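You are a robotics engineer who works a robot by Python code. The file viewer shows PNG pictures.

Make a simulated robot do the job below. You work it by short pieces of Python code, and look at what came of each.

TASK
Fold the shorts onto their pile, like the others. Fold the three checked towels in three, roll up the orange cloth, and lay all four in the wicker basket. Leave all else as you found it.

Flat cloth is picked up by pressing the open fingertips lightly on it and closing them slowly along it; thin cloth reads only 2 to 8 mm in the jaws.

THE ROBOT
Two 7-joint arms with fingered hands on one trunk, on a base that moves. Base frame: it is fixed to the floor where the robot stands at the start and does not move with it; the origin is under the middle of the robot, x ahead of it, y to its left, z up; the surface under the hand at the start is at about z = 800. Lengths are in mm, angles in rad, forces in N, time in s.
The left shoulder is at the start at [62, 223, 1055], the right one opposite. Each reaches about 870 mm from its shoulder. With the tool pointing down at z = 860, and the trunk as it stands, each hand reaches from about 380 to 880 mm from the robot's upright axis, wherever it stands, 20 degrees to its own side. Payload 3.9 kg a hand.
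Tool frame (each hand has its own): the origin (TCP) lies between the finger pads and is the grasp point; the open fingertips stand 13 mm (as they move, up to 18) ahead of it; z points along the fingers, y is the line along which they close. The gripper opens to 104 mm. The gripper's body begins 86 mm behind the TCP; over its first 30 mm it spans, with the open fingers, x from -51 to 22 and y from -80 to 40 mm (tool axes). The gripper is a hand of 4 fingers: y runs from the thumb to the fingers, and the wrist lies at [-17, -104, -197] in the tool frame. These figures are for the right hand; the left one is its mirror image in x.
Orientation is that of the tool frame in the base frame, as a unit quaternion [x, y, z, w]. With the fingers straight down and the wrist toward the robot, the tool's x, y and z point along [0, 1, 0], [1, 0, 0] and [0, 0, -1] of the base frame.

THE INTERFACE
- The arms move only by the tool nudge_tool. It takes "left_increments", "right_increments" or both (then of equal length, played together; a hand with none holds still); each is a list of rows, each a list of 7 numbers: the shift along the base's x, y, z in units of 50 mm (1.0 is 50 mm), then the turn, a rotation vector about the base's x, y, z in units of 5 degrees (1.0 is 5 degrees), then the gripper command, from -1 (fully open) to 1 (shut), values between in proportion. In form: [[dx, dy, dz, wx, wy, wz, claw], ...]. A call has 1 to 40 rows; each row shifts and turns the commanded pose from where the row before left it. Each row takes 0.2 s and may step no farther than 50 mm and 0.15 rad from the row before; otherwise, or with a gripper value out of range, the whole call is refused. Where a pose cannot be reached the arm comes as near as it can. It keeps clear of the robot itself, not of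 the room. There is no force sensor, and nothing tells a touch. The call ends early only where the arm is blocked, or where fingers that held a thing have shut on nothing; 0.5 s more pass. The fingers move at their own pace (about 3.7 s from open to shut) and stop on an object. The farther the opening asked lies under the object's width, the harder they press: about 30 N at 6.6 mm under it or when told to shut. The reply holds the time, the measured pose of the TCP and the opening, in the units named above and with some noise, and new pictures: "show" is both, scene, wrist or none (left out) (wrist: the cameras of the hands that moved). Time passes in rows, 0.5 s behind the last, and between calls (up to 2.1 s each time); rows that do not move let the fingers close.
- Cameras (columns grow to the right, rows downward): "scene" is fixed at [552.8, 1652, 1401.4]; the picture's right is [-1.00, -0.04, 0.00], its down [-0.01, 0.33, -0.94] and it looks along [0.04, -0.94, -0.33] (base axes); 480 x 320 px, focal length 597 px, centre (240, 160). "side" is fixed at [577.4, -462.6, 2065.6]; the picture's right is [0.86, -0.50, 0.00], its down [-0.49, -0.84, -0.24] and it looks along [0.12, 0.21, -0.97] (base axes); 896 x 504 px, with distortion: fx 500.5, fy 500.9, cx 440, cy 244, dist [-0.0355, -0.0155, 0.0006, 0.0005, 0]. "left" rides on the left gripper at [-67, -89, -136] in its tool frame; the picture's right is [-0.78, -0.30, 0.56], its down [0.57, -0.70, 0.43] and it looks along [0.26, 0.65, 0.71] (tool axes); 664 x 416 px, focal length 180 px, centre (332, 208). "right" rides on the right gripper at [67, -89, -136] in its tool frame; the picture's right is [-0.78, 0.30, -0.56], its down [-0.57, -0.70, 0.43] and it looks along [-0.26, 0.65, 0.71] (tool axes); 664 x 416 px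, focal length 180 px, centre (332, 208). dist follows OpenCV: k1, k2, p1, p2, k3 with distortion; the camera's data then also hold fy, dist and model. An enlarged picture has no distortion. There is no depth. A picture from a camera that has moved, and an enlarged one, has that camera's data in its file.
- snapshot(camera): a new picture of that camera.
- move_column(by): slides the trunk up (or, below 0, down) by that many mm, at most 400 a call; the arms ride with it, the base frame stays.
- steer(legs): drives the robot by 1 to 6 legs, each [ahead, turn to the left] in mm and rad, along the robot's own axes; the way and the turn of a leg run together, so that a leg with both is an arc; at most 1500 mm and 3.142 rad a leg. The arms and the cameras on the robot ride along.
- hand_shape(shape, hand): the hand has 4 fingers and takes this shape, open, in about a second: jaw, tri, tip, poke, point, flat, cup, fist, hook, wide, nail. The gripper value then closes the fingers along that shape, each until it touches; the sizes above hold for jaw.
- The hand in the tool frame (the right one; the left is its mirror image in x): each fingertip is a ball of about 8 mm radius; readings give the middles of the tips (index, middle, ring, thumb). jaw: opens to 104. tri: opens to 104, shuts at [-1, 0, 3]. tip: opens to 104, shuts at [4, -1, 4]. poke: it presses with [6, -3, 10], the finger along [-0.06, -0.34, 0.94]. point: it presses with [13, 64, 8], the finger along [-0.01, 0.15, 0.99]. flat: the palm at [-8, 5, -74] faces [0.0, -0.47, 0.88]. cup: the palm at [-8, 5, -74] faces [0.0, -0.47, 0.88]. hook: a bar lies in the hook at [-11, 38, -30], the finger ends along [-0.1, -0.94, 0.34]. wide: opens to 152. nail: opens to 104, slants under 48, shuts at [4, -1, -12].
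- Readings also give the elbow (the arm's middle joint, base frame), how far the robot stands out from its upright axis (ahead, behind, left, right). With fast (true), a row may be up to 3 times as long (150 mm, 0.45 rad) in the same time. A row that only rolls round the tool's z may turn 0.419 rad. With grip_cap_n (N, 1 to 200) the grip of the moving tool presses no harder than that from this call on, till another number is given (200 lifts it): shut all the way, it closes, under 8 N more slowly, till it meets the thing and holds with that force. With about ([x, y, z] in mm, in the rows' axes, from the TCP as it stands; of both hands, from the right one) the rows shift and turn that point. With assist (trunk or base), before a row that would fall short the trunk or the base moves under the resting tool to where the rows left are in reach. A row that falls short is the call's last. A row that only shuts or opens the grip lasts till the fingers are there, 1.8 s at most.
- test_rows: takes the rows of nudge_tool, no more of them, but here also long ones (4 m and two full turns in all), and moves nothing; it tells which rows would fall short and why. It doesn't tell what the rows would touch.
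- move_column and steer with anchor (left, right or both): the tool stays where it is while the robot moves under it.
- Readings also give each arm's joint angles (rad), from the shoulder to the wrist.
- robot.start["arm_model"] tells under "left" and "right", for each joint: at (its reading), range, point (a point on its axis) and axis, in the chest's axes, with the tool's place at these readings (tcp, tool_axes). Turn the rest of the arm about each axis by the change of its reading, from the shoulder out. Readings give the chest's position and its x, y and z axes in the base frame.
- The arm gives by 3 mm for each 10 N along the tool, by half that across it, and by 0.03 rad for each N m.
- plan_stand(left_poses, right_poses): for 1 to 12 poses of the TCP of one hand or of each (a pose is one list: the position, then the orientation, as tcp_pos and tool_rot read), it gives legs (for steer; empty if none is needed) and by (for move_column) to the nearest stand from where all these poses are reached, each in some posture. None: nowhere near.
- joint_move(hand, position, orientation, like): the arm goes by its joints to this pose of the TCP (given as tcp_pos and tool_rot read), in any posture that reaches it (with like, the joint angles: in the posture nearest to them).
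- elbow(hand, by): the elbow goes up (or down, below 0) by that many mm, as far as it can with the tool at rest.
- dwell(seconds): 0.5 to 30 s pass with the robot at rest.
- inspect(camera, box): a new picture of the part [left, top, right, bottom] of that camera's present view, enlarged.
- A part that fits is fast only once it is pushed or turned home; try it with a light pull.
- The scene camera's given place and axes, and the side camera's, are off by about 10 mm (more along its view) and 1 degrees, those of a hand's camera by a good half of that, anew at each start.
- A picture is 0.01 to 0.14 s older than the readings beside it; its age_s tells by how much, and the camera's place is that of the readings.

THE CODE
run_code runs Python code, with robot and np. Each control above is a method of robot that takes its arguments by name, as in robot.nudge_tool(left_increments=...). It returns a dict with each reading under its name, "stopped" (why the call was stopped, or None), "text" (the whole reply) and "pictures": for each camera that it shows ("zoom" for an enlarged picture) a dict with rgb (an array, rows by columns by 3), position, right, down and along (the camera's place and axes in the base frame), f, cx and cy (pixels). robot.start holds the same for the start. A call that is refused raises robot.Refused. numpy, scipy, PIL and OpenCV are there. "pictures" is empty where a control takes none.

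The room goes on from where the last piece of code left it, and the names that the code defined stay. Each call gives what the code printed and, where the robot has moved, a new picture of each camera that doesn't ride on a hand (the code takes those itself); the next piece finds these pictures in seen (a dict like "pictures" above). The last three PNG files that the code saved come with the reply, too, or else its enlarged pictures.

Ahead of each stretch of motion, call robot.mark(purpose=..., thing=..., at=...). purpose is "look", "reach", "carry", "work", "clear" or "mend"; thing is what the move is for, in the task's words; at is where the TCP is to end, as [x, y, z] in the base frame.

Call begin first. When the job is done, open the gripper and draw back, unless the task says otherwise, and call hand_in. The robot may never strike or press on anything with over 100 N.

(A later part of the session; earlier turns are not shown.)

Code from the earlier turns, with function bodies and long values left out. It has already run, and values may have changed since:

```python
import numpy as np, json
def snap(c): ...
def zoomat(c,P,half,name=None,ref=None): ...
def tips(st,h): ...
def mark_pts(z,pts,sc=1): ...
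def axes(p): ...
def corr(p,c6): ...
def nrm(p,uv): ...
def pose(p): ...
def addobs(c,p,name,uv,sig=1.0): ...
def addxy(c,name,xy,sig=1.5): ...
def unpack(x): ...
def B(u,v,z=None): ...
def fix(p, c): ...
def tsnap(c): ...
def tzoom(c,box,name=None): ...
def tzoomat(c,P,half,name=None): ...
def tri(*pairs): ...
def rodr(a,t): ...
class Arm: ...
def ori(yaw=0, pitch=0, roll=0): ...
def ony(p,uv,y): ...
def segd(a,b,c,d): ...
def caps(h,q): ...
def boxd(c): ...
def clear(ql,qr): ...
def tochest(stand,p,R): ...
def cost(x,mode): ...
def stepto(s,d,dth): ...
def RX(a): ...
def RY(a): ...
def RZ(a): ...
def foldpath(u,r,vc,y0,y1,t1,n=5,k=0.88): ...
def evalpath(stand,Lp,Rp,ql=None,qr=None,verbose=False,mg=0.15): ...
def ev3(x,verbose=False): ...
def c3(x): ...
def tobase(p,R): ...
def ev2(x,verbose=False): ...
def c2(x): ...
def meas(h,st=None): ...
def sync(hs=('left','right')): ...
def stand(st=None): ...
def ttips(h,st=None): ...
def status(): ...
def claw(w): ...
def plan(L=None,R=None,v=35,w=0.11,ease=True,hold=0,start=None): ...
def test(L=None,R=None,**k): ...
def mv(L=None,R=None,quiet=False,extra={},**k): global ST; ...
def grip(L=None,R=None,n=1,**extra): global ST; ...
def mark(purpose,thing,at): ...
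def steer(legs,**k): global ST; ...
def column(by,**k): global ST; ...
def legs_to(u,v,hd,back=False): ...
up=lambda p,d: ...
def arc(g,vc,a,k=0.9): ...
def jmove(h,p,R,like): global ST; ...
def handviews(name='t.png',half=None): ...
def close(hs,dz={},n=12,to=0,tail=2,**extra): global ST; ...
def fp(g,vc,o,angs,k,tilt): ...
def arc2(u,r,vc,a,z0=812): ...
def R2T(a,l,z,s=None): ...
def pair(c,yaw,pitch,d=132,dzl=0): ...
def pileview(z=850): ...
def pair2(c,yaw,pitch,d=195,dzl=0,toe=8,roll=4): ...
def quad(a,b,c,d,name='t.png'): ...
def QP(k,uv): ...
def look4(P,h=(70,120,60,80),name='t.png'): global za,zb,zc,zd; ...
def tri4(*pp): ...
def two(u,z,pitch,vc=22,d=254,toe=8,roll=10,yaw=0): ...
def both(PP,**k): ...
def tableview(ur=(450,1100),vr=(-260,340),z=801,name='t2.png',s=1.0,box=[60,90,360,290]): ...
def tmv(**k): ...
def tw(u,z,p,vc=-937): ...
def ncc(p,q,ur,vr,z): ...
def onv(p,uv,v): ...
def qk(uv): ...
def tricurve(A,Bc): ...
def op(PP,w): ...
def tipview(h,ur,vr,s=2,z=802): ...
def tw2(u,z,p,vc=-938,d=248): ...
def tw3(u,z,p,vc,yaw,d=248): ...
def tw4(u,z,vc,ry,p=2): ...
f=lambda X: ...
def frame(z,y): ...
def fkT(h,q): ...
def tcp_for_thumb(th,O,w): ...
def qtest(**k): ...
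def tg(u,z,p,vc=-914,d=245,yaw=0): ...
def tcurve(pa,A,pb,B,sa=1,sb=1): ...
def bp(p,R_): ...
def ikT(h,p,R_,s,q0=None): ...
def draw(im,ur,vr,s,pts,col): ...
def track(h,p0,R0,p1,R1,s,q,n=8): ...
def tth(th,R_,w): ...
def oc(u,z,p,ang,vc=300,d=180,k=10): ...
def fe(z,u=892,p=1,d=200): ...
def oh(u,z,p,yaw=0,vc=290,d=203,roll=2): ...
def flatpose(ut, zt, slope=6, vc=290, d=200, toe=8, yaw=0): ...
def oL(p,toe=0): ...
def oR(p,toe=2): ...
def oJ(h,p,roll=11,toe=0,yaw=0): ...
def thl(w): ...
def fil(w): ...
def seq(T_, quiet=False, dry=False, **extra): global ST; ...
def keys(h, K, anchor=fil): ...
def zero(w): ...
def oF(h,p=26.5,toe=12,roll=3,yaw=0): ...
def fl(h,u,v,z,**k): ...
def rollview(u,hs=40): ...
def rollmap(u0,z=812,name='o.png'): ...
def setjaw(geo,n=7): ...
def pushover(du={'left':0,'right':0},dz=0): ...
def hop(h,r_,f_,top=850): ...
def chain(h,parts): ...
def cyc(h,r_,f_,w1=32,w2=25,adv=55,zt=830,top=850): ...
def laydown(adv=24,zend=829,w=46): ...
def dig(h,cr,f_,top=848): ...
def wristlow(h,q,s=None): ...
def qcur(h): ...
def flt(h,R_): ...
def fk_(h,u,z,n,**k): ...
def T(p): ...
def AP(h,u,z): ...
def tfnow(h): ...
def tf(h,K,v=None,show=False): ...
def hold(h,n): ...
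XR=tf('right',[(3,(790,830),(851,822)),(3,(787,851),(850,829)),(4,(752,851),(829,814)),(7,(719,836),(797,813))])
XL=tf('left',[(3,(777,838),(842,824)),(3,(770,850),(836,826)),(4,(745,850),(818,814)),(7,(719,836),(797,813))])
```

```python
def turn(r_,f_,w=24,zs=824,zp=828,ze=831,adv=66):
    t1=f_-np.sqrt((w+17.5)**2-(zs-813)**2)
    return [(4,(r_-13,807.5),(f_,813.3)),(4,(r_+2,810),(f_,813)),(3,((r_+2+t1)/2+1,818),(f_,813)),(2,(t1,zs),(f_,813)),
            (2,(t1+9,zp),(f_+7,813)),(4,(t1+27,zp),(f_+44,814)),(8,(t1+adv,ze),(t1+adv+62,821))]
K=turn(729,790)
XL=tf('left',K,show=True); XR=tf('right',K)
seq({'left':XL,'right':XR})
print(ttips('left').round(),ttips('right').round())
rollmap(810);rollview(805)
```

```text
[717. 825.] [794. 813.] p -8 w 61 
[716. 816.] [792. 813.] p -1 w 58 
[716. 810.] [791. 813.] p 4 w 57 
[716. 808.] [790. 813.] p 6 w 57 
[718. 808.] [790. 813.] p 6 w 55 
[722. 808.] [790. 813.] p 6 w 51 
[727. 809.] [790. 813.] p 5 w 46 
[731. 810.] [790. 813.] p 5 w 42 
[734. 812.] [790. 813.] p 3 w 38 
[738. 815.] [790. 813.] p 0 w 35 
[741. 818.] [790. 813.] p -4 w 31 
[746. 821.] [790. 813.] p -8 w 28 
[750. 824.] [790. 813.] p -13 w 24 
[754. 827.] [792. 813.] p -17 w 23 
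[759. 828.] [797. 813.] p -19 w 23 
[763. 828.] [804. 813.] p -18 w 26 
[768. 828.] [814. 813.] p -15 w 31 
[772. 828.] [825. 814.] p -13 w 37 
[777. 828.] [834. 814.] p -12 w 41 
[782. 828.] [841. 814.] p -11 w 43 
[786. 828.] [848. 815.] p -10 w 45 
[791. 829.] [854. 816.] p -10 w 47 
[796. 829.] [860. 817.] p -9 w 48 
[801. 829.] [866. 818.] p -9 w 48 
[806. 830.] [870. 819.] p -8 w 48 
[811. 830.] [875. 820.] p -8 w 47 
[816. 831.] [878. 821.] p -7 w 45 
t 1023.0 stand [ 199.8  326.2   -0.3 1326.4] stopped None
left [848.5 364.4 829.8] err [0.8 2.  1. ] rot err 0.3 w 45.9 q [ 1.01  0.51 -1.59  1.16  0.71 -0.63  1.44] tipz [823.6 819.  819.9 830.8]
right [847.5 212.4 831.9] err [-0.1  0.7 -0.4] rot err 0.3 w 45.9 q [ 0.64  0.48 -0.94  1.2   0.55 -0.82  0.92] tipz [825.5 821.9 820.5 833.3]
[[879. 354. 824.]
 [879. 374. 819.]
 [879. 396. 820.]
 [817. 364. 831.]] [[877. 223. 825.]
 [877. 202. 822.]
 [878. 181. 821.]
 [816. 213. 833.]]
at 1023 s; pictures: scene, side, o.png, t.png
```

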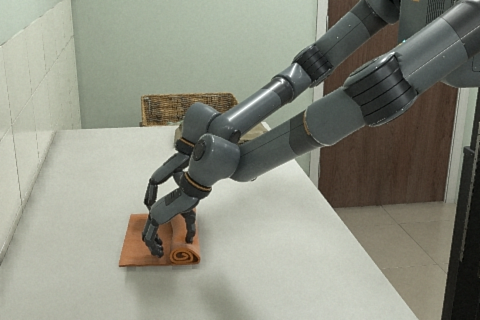

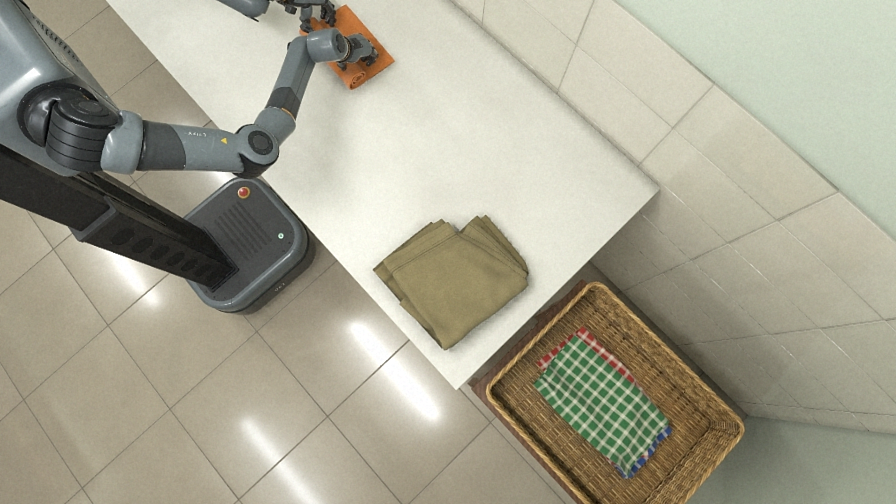

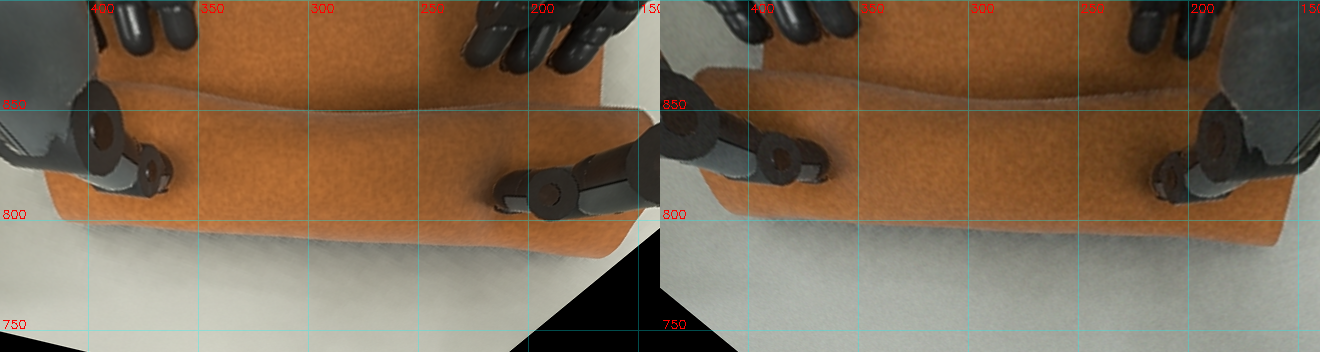

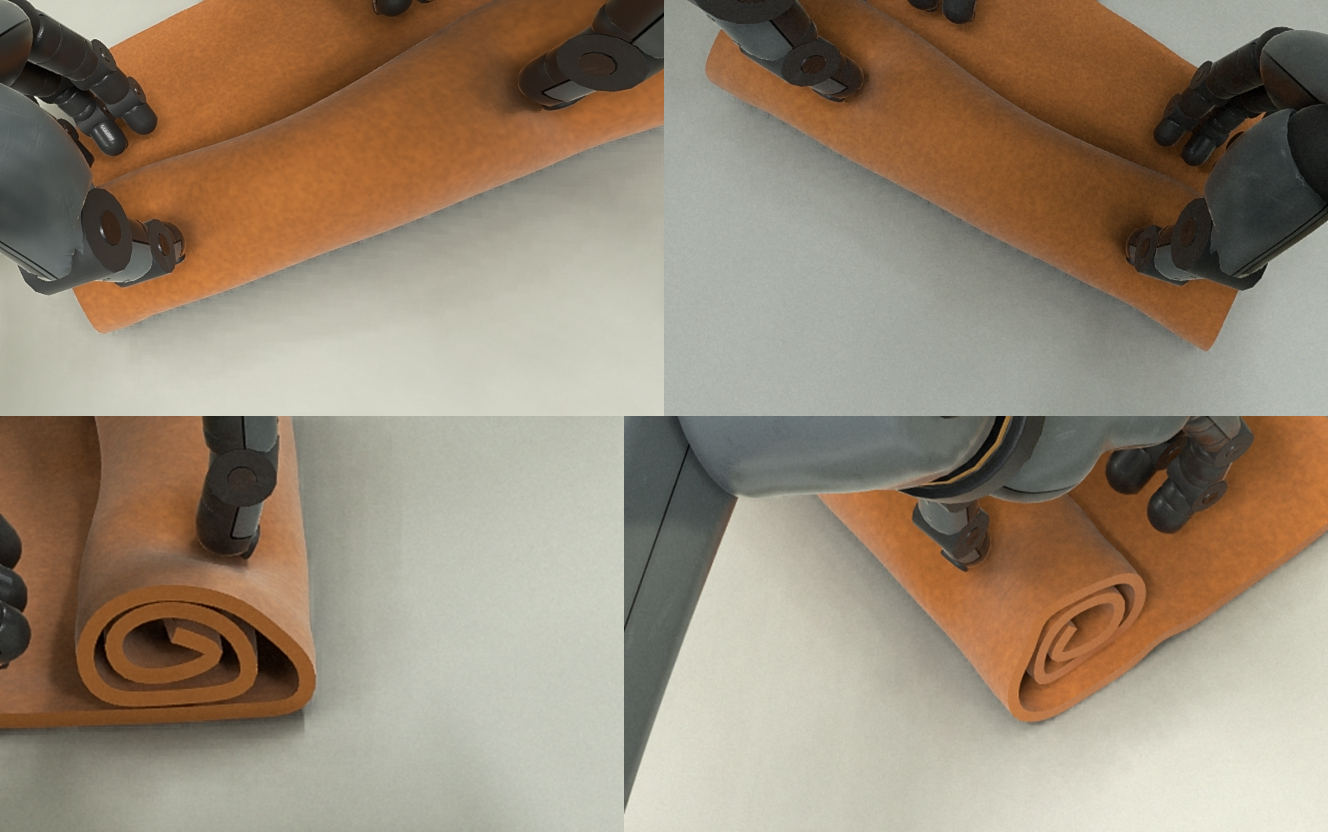

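```python
def rake(fs,fe,top=855,back=76):
    a,b=tfnow('left')
    return [(4,(a[0]-6,top),(max(b[0],fs)+1,822)),(3,(fs-76,top+1),(fs-4,814)),(8,(fe-back,842),(fe,813))]
K=rake(880,829)
XL=tf('left',K,show=True); XR=tf('right',K)
seq({'left':XL,'right':XR})
print(ttips('left').round(),ttips('right').round())
rollmap(810);rollview(795)
```

```text
[815. 840.] [880. 822.] p -14 w 50 
[813. 847.] [881. 822.] p -19 w 54 
[812. 853.] [881. 822.] p -22 w 58 
[810. 855.] [881. 822.] p -24 w 61 
[808. 856.] [880. 820.] p -25 w 63 
[806. 856.] [878. 816.] p -28 w 65 
[804. 856.] [876. 814.] p -29 w 66 
[801. 856.] [873. 814.] p -29 w 66 
[796. 855.] [869. 814.] p -28 w 66 
[791. 854.] [865. 813.] p -28 w 66 
[785. 852.] [859. 813.] p -27 w 66 
[778. 850.] [853. 813.] p -25 w 66 
[771. 848.] [845. 813.] p -24 w 65 
[762. 845.] [838. 813.] p -22 w 64 
[753. 842.] [829. 813.] p -20 w 64 
t 1026.6 stand [ 200.5  326.    -0.3 1326.8] stopped None
left [793.3 363.8 830.3] err [1.1 1.5 0.2] rot err 0.5 w 63.8 q [ 1.09  0.57 -1.65  1.31  1.02 -0.73  1.35] tipz [815.7 811.7 811.8 841.5]
right [792.1 211.8 832.8] err [-0.1  0.1 -0.8] rot err 0.6 w 64.7 q [ 0.62  0.55 -0.95  1.35  0.73 -1.03  0.9 ] tipz [817.6 814.1 812.8 843.9]
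[[829. 353. 816.]
 [829. 374. 812.]
 [829. 396. 812.]
 [754. 363. 841.]] [[829. 222. 818.]
 [828. 202. 814.]
 [828. 180. 813.]
 [752. 212. 844.]]
at 1027 s; pictures: scene, side, o.png, t.png
```

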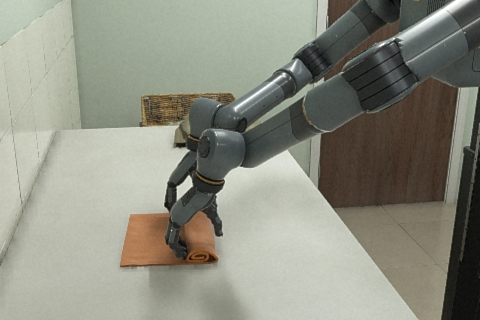

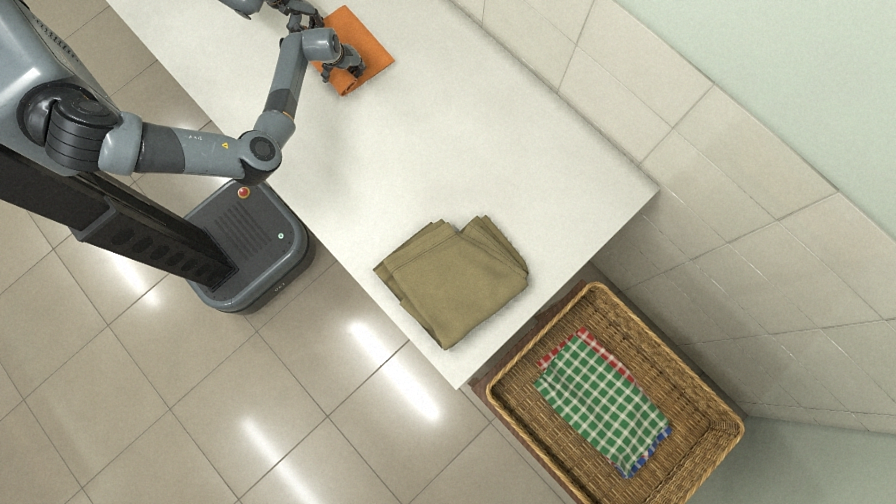

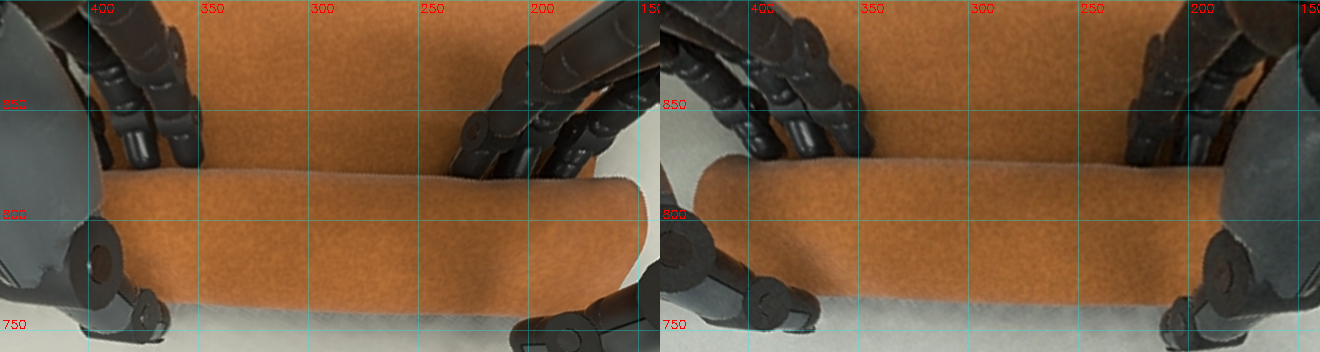

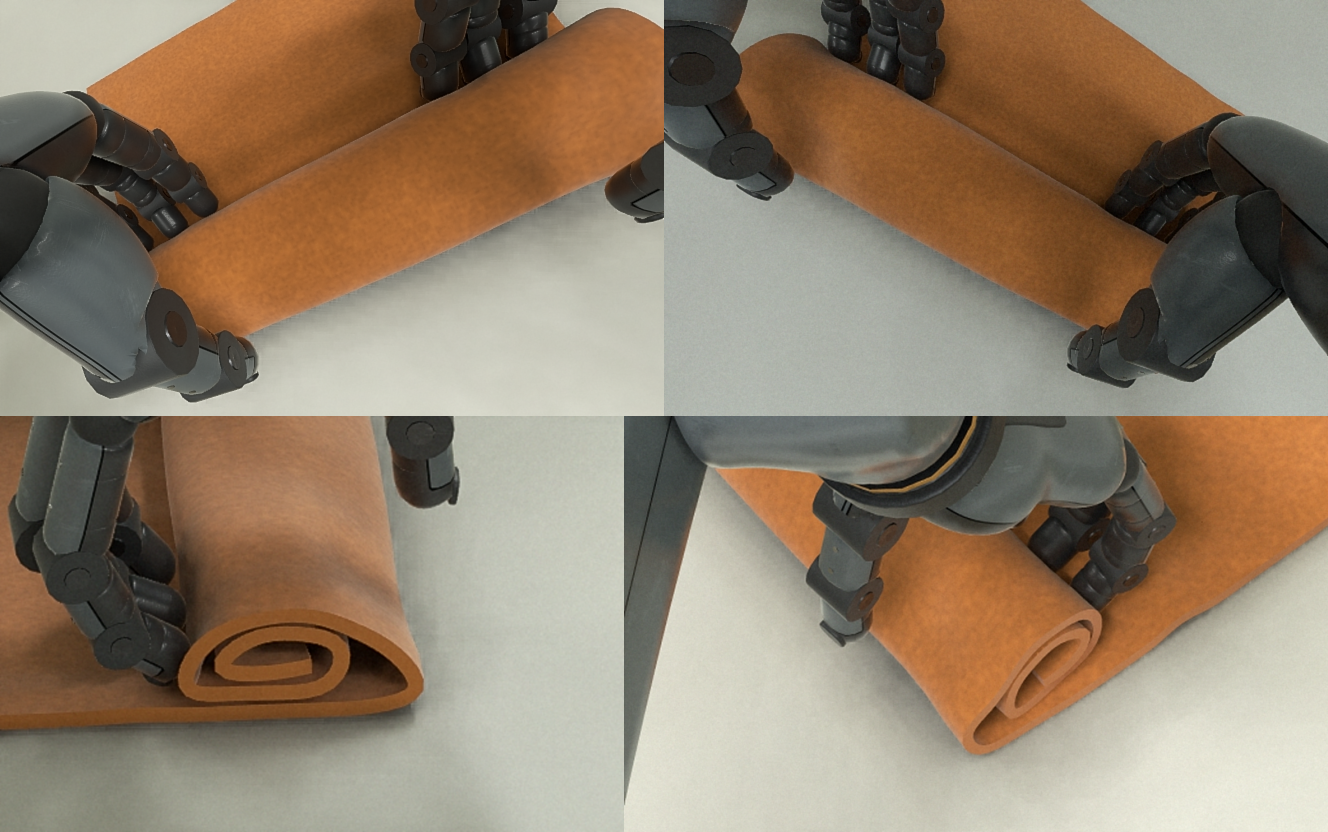

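```python
K=[(7,(712,830),(793,812.5))]
XL=tf('left',K); XR=tf('right',K)
seq({'left':XL,'right':XR})
print(ttips('left').round(),ttips('right').round())
rollmap(780);rollview(765)
```

```text
t 1028.5 stand [ 200.   326.3   -0.3 1326. ] stopped None
left [754.9 364.3 825.2] err [1.6 1.9 1.2] rot err 0.5 w 65.2 q [ 0.98  0.69 -1.67  1.54  0.54 -0.74  1.7 ] tipz [815.5 812.1 812.  830.3]
right [753.3 212.2 827.6] err [-0.   0.6  0.1] rot err 0.8 w 65.2 q [ 0.44  0.64 -0.96  1.58  0.44 -0.95  1.06] tipz [817.9 814.4 813.  832.7]
[[794. 353. 816.]
 [793. 375. 812.]
 [793. 396. 812.]
 [714. 364. 830.]] [[792. 223. 818.]
 [791. 202. 814.]
 [791. 180. 813.]
 [712. 213. 833.]]
at 1029 s; pictures: scene, side, o.png, t.png
```

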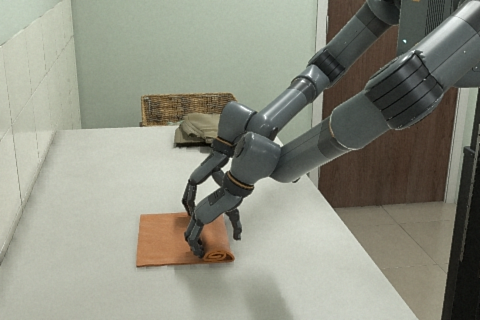

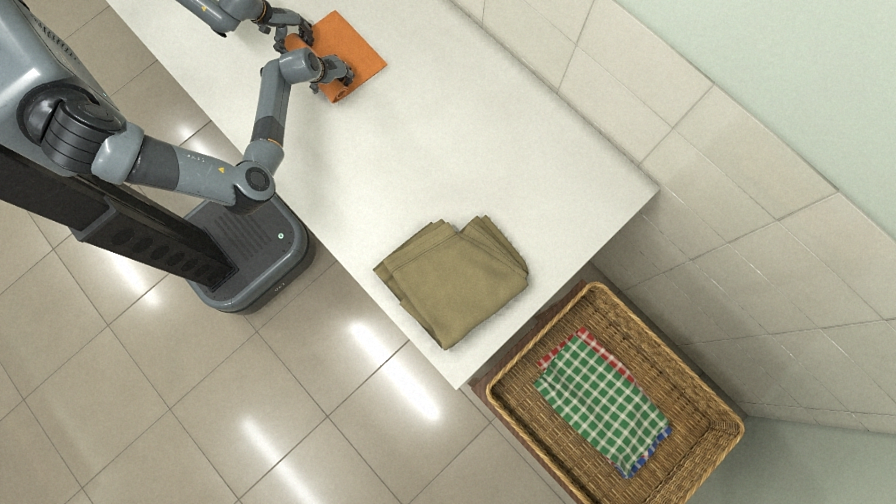

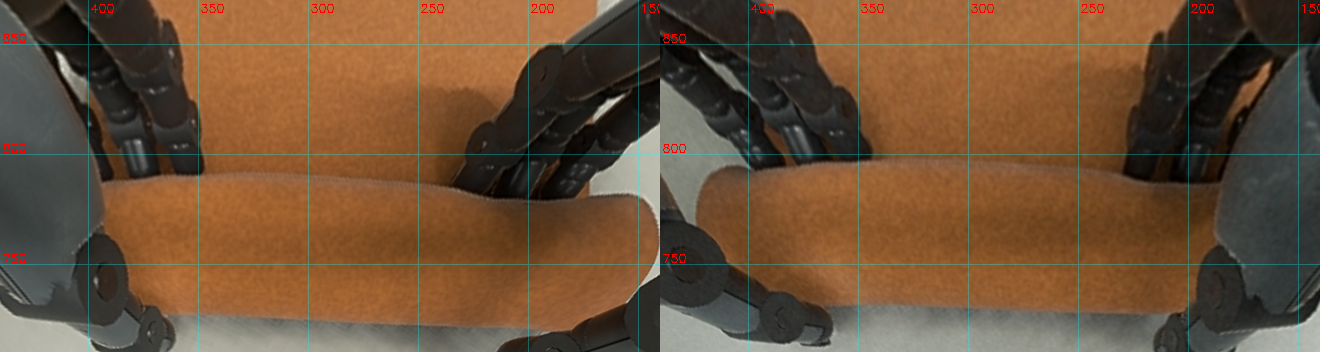

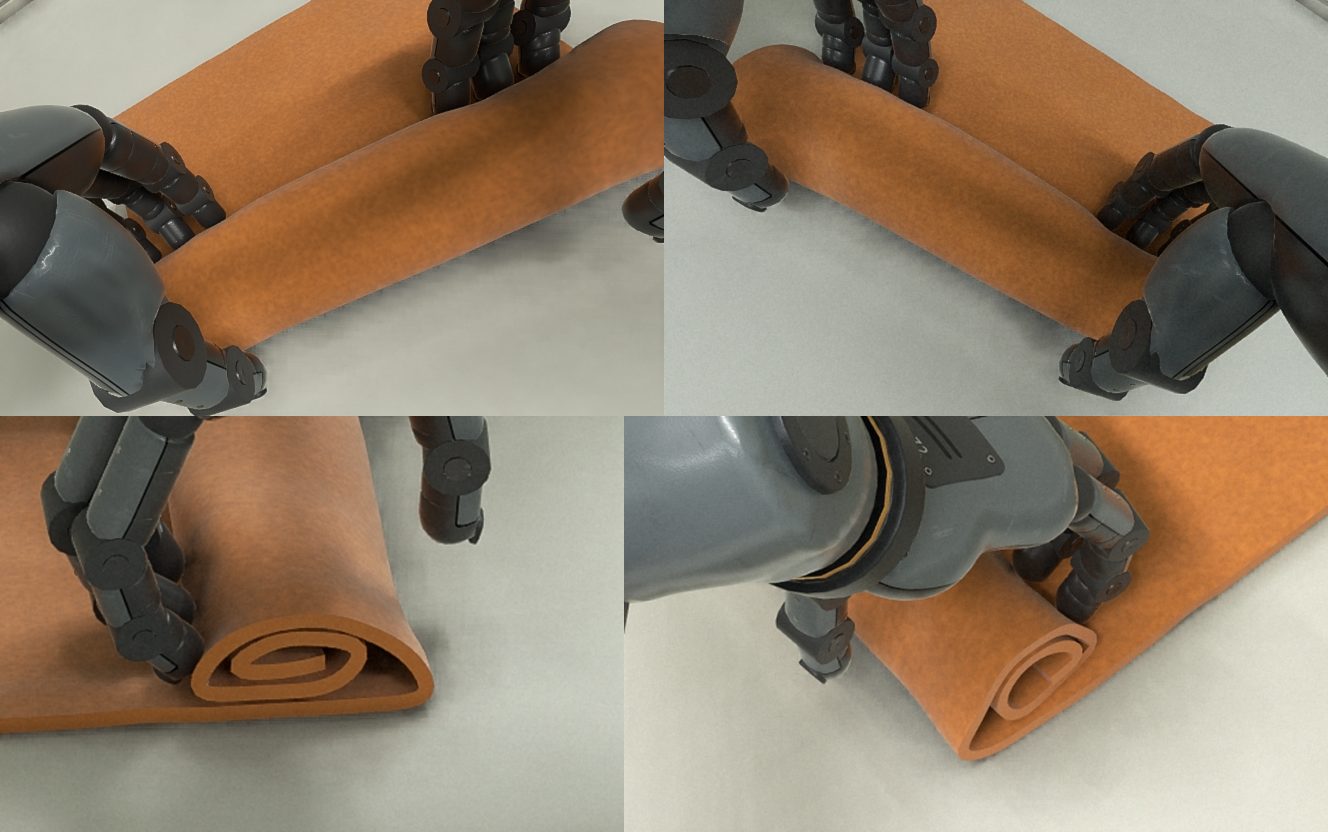

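```python
K=[(3,(712,807),(793,813)),(5,(737,807.5),(793,813)),(3,(746,817),(793,813)),(2,(752,824),(793,813))]
XL=tf('left',K,show=True); XR=tf('right',K)
seq({'left':XL,'right':XR})
print(ttips('left').round(),ttips('right').round())
rollview(770)
```

```text
[712. 819.] [793. 813.] p -3 w 64 
[712. 811.] [793. 813.] p 3 w 64 
[712. 807.] [793. 813.] p 6 w 64 
[714. 807.] [793. 813.] p 6 w 62 
[719. 807.] [793. 813.] p 6 w 57 
[726. 807.] [793. 813.] p 7 w 50 !
[732. 807.] [793. 813.] p 7 w 44 !
[737. 808.] [793. 813.] p 8 w 39 
[740. 809.] [793. 813.] p 6 w 35 
[743. 813.] [793. 813.] p 2 w 32 
[746. 817.] [793. 813.] p -3 w 30 
[749. 820.] [793. 813.] p -7 w 27 
[752. 824.] [793. 813.] p -12 w 25 
t 1032.3 stand [ 200.   326.1   -0.3 1326.9] stopped None
left [775.3 363.8 822.2] err [2.  1.4 1. ] rot err 0.5 w 24.4 q [ 1.03  0.63 -1.7   1.44  0.67 -0.69  1.62] tipz [815.6 811.6 811.1 823.5]
right [773.4 211.8 824.5] err [ 0.   0.1 -0.2] rot err 0.6 w 19.0 q [ 0.51  0.61 -0.98  1.48  0.52 -0.93  1.03] tipz [817.8 814.7 814.7 825.5]
[[795. 353. 816.]
 [794. 374. 812.]
 [793. 395. 811.]
 [753. 363. 823.]] [[790. 220. 818.]
 [790. 202. 815.]
 [786. 182. 815.]
 [758. 212. 826.]]
at 1032 s; pictures: scene, side, t.png
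```

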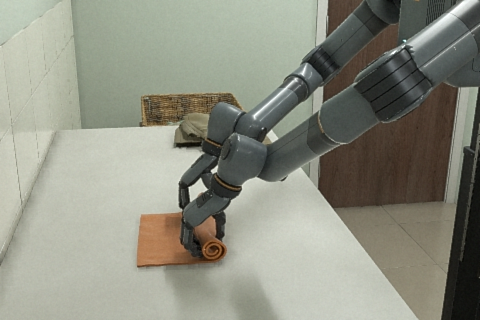

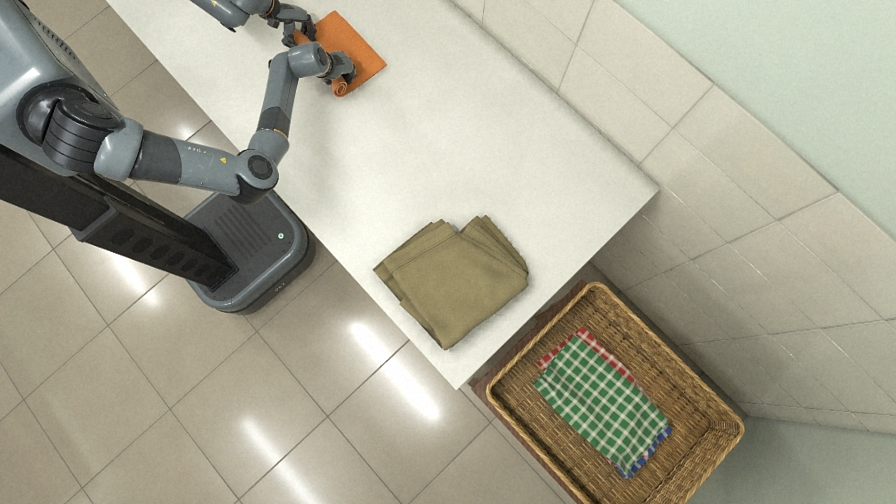

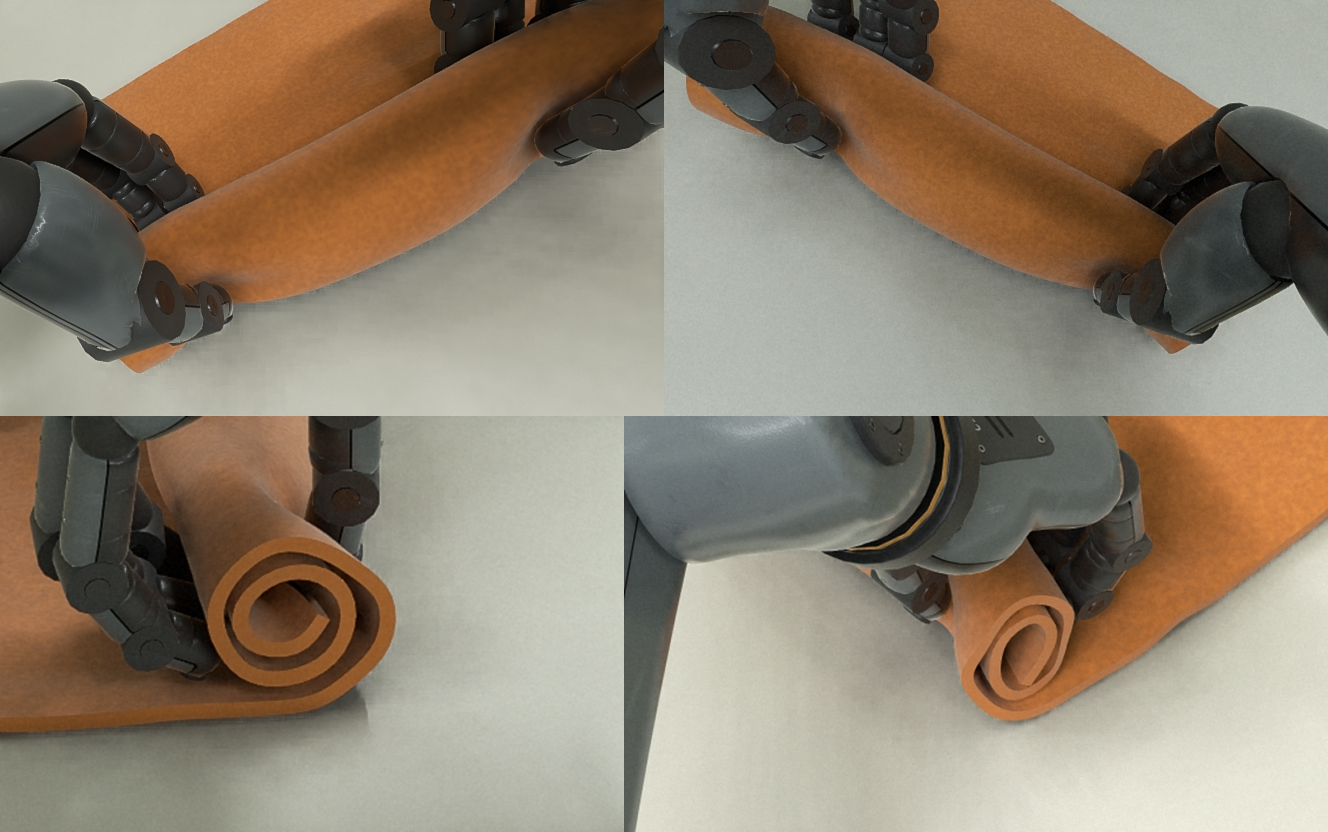

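```python
K=[(2,(760,830),(797,813)),(4,(778,831),(835,814)),(7,(812,832),(872,815))]
XL=tf('left',K,show=True); XR=tf('right',K)
seq({'left':XL,'right':XR})
print(ttips('left').round(),ttips('right').round())
rollmap(810);rollview(815)
```

```text
[756. 828.] [794. 813.] p -19 w 24 
[760. 830.] [797. 813.] p -22 w 23 
[764. 830.] [803. 813.] p -21 w 25 
[769. 831.] [814. 813.] p -19 w 31 
[773. 831.] [826. 814.] p -16 w 38 !
[778. 831.] [835. 814.] p -15 w 42 
[783. 831.] [842. 814.] p -14 w 44 
[787. 831.] [848. 814.] p -14 w 46 
[792. 832.] [854. 815.] p -14 w 47 
[797. 832.] [860. 815.] p -13 w 48 
[802. 832.] [865. 815.] p -13 w 48 
[807. 832.] [869. 815.] p -14 w 47 
[812. 832.] [872. 815.] p -14 w 45 
t 1035.5 stand [ 200.4  326.    -0.3 1327.2] stopped None
left [844.8 363.4 826.8] err [1.9 1.  0.6] rot err 0.5 w 45.6 q [ 1.12  0.46 -1.69  1.09  1.05 -0.62  1.29] tipz [817.5 812.8 813.7 831.6]
right [843.1 211.9 829.9] err [0.2 0.3 0.2] rot err 0.6 w 45.4 q [ 0.72  0.48 -0.99  1.13  0.73 -0.89  0.85] tipz [819.7 816.5 815.5 834.6]
[[873. 353. 817.]
 [873. 374. 813.]
 [872. 395. 814.]
 [812. 363. 832.]] [[872. 223. 820.]
 [871. 201. 816.]
 [871. 180. 815.]
 [812. 213. 835.]]
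at 1035 s; pictures: scene, side, o.png, t.png
```

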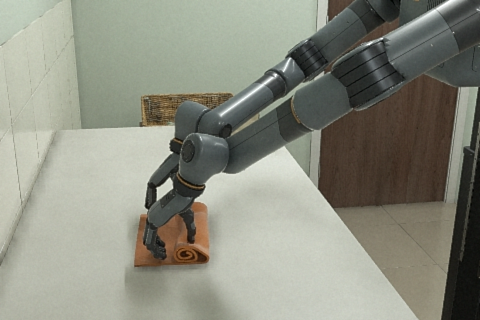

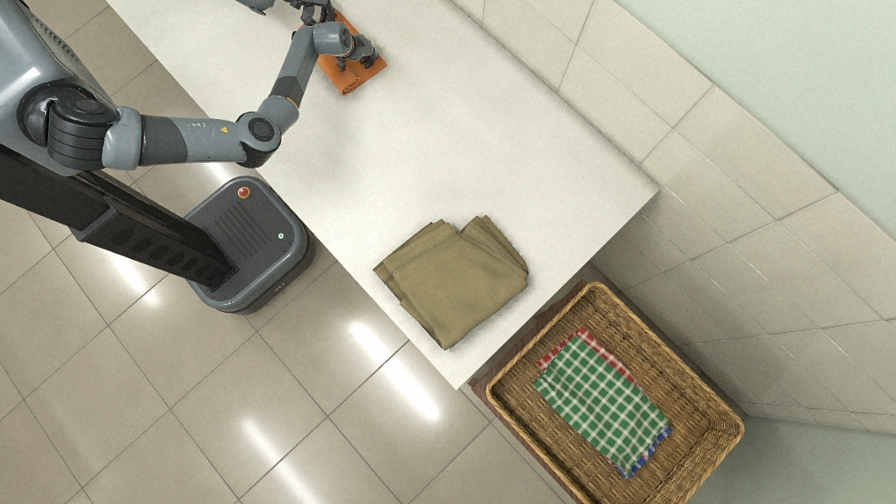

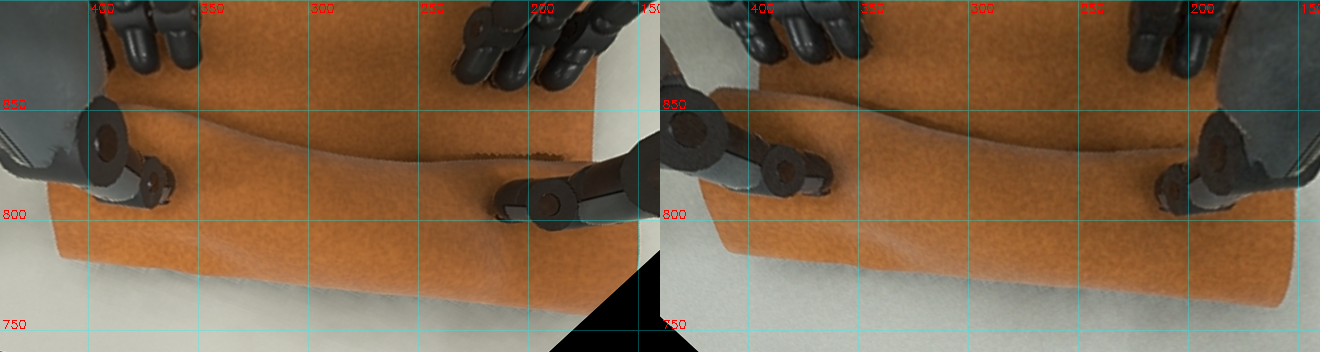

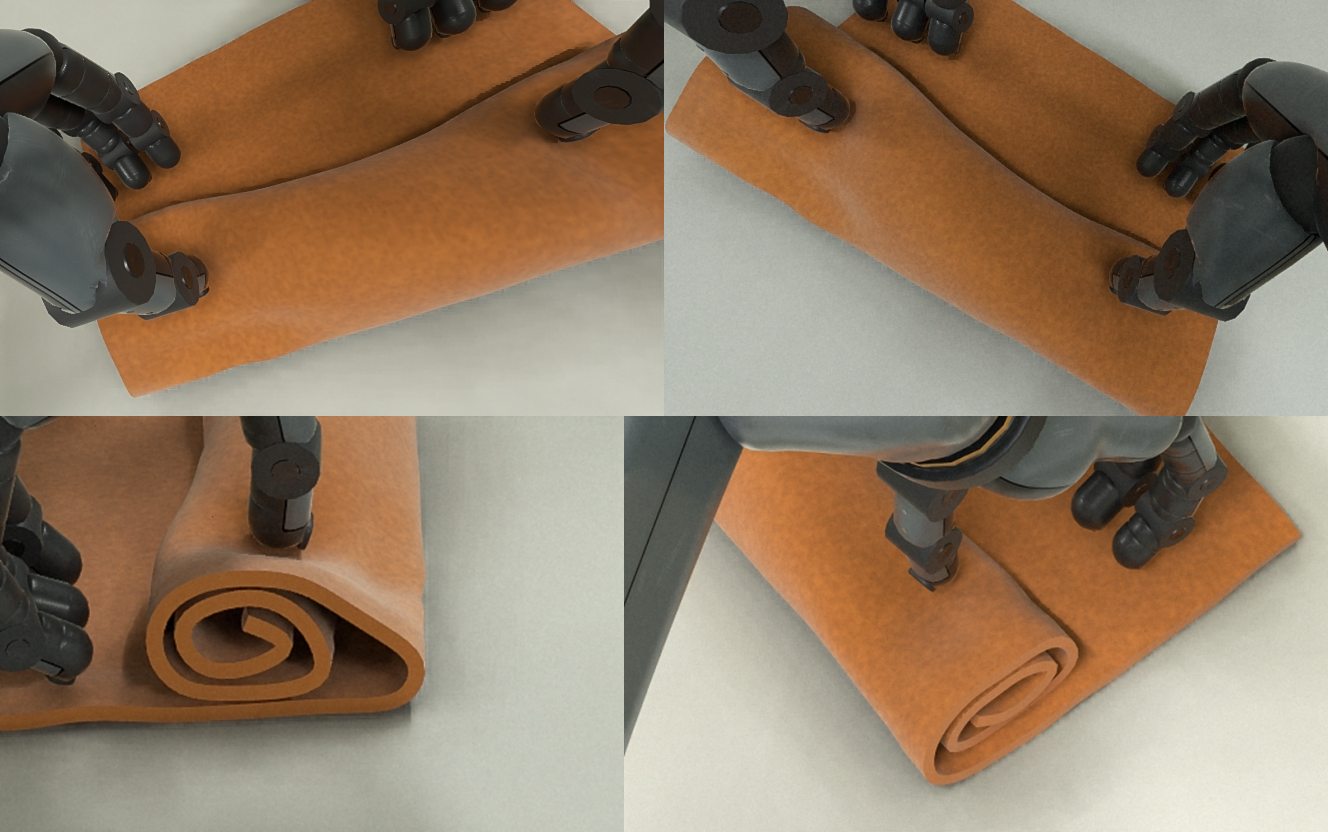

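```python
a=tzoomat('side',[795,162,815],42,'z1.png')
b=tzoomat('scene',[830,412,815],75,'z2.png')
rollmap(860)
```

```text
at 1035 s; pictures: z1.png, z2.png, o.png
```

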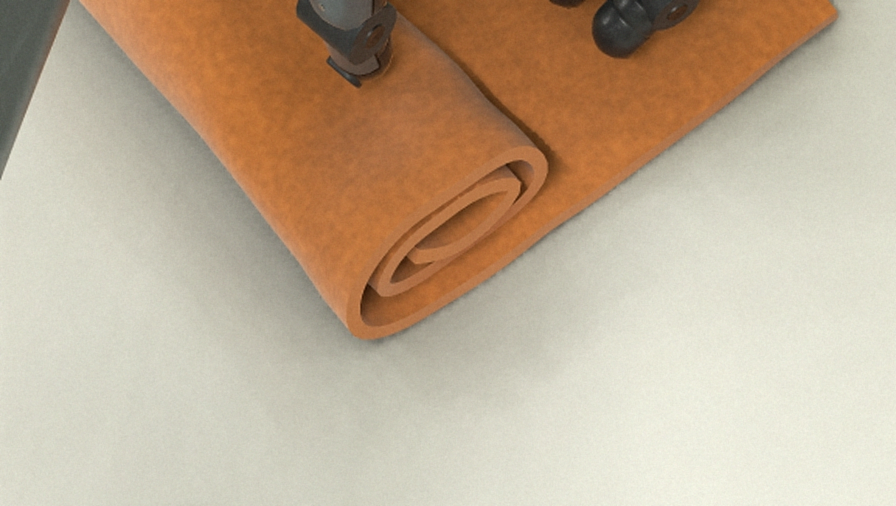

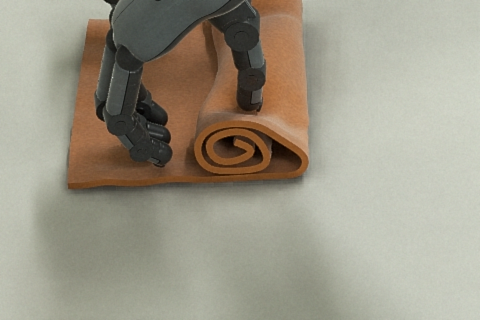

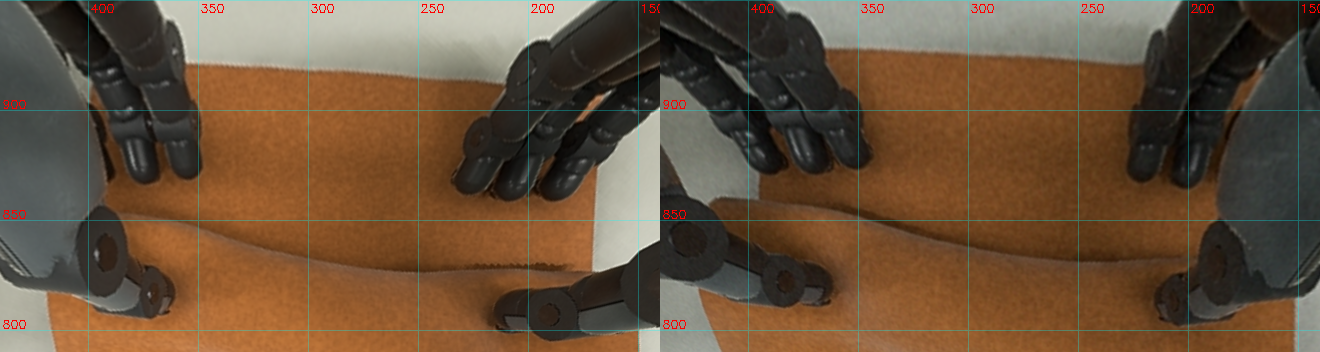

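```python
mark('work','orange cloth',[810,287,826])
KR=[(3,(806,848),(868,824)),(5,(757,846),(845,820)),(4,(753,807.5),(836,813)),(4,(771,808.5),(832,813)),(3,(782,816),(831,813)),(2,(789,823),(831,813))]
KL=[(8,(812,832),(872,815)),(4,(811,832),(860,812.5)),(9,(806,833),(839,813))]
XR=tf('right',KR,show=True); XL=tf('left',KL,show=True)
seq({'left':XL,'right':XR})
print(ttips('left').round(),ttips('right').round())
rollmap(840);rollview(810)
```

```text
[811. 839.] [871. 819.] p -17 w 46 
[809. 846.] [870. 823.] p -19 w 48 
[806. 848.] [868. 824.] p -20 w 49 
[799. 848.] [865. 824.] p -19 w 52 
[787. 848.] [860. 823.] p -17 w 59 !
[774. 847.] [854. 822.] p -16 w 67 !
[763. 847.] [849. 821.] p -15 w 72 
[757. 846.] [845. 820.] p -15 w 74 
[755. 840.] [842. 818.] p -13 w 72 
[754. 826.] [840. 816.] p -6 w 69 
[753. 813.] [838. 814.] p 2 w 67 
[753. 808.] [836. 813.] p 5 w 66 
[755. 808.] [835. 813.] p 5 w 62 
[760. 808.] [834. 813.] p 6 w 56 !
[766. 808.] [833. 813.] p 6 w 49 !
[771. 808.] [832. 813.] p 6 w 44 
[775. 810.] [832. 813.] p 5 w 39 
[778. 813.] [831. 813.] p 2 w 35 
[782. 816.] [831. 813.] p -1 w 32 
[786. 819.] [831. 813.] p -5 w 28 
[789. 823.] [831. 813.] p -11 w 26 
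[812. 832.] [872. 815.] p -14 w 45 
[812. 832.] [872. 815.] p -14 w 45 
[812. 832.] [872. 815.] p -14 w 45 
[812. 832.] [872. 815.] p -14 w 45 
[812. 832.] [872. 815.] p -14 w 45 
[812. 832.] [872. 815.] p -14 w 45 
[812. 832.] [872. 815.] p -14 w 45 
[812. 832.] [872. 815.] p -14 w 45 
[812. 832.] [871. 815.] p -15 w 44 
[812. 832.] [867. 814.] p -16 w 41 
[811. 832.] [863. 813.] p -18 w 38 
[811. 832.] [860. 812.] p -20 w 35 
[811. 832.] [857. 813.] p -21 w 33 
[810. 832.] [855. 813.] p -21 w 31 
[810. 832.] [852. 813.] p -22 w 29 
[809. 832.] [850. 813.] p -23 w 28 
[809. 832.] [847. 813.] p -25 w 26 
[808. 832.] [845. 813.] p -26 w 25 
[807. 833.] [843. 813.] p -27 w 23 
[807. 833.] [841. 813.] p -28 w 22 
[806. 833.] [839. 813.] p -28 w 21 
t 1040.3 stand [ 199.8  325.7   -0.3 1326.8] stopped None
left [825.6 363.  826.2] err [1.5 0.6 0.9] rot err 0.2 w 17.9 q [ 1.14  0.34 -1.6   0.86  1.48 -0.83  0.89] tipz [818.6 813.8 814.8 830.9]
right [811.  211.4 823.7] err [ 0.2 -0.3 -0.5] rot err 0.5 w 24.9 q [ 0.62  0.57 -1.03  1.33  0.58 -0.86  1.01] tipz [817.  814.  814.3 824.8]
[[837. 354. 819.]
 [837. 373. 814.]
 [832. 392. 815.]
 [813. 363. 831.]] [[831. 221. 817.]
 [831. 200. 814.]
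 [831. 181. 814.]
 [789. 213. 825.]]
at 1041 s; pictures: scene, side, o.png, t.png
```

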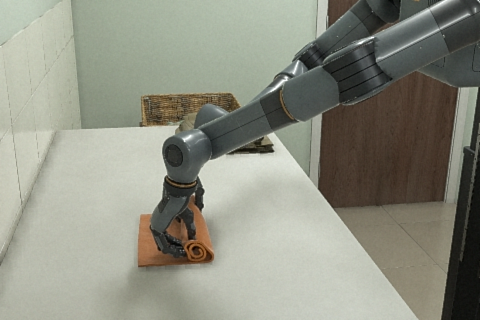

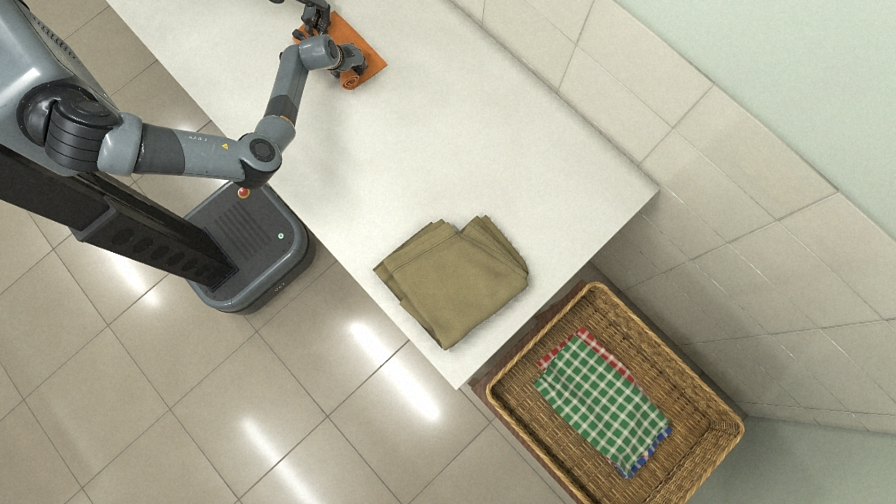

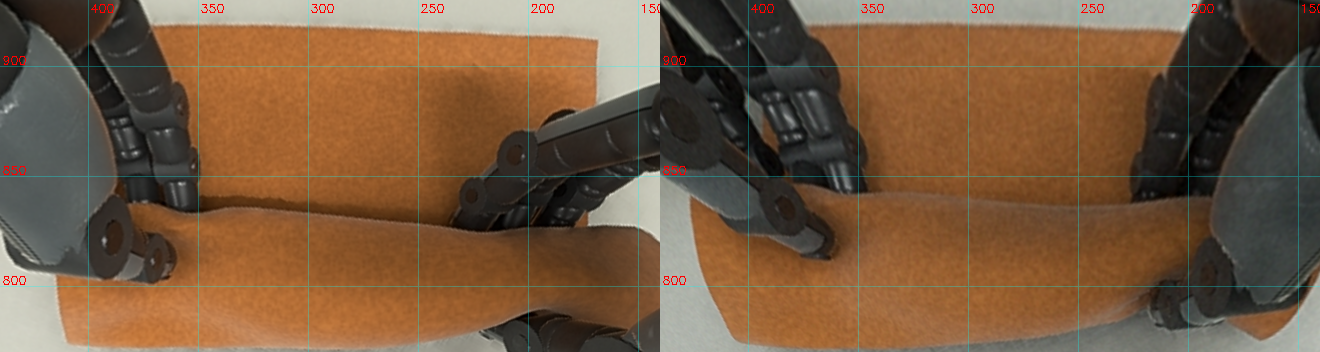

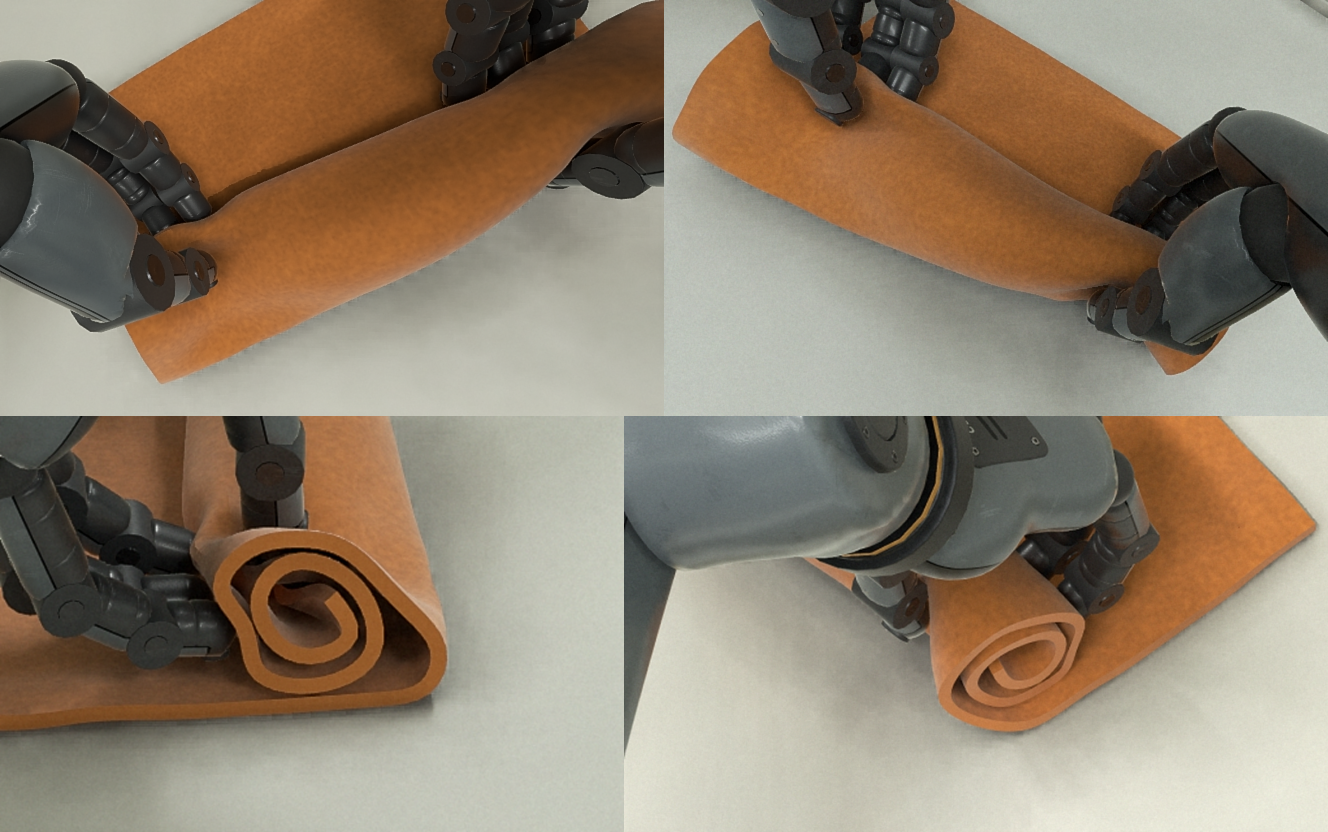

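```python
KR=[(2,(797,826),(836,813)),(4,(816,826),(872,814)),(8,(854,828.5),(916,822))]
KL=[(2,(810,833),(846,813)),(4,(820,832),(878,815)),(8,(854,833),(916,824))]
XR=tf('right',KR,show=True); XL=tf('left',KL)
seq({'left':XL,'right':XR})
print(ttips('left').round(),ttips('right').round())
rollmap(860);rollview(845)
```

```text
[793. 825.] [833. 813.] p -14 w 24 
[797. 826.] [836. 813.] p -16 w 24 
[801. 826.] [842. 813.] p -15 w 25 
[806. 826.] [852. 813.] p -13 w 30 
[811. 826.] [863. 814.] p -11 w 36 
[816. 826.] [872. 814.] p -10 w 40 
[821. 826.] [879. 814.] p -9 w 42 
[826. 826.] [886. 815.] p -9 w 44 
[830. 826.] [892. 816.] p -8 w 45 
[835. 827.] [898. 817.] p -7 w 46 
[840. 827.] [903. 818.] p -6 w 47 
[844. 828.] [908. 819.] p -6 w 47 
[849. 828.] [912. 821.] p -5 w 46 
[854. 828.] [916. 822.] p -4 w 45 
t 1043.9 stand [ 200.2  325.9   -0.3 1327. ] stopped None
left [887.4 363.9 832.1] err [1.8 1.5 0.8] rot err 0.5 w 45.4 q [ 1.12  0.39 -1.73  0.93  0.95 -0.51  1.35] tipz [826.3 822.5 822.5 833.1]
right [886.  212.2 831.3] err [ 0.6  0.5 -0.2] rot err 0.6 w 45.1 q [ 0.75  0.43 -1.03  1.01  0.61 -0.69  0.91] tipz [827.1 823.1 822.4 831.2]
[[917. 353. 826.]
 [917. 374. 823.]
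 [916. 395. 823.]
 [855. 363. 833.]] [[916. 224. 827.]
 [916. 202. 823.]
 [914. 181. 822.]
 [854. 212. 831.]]
at 1044 s; pictures: scene, side, o.png, t.png
```

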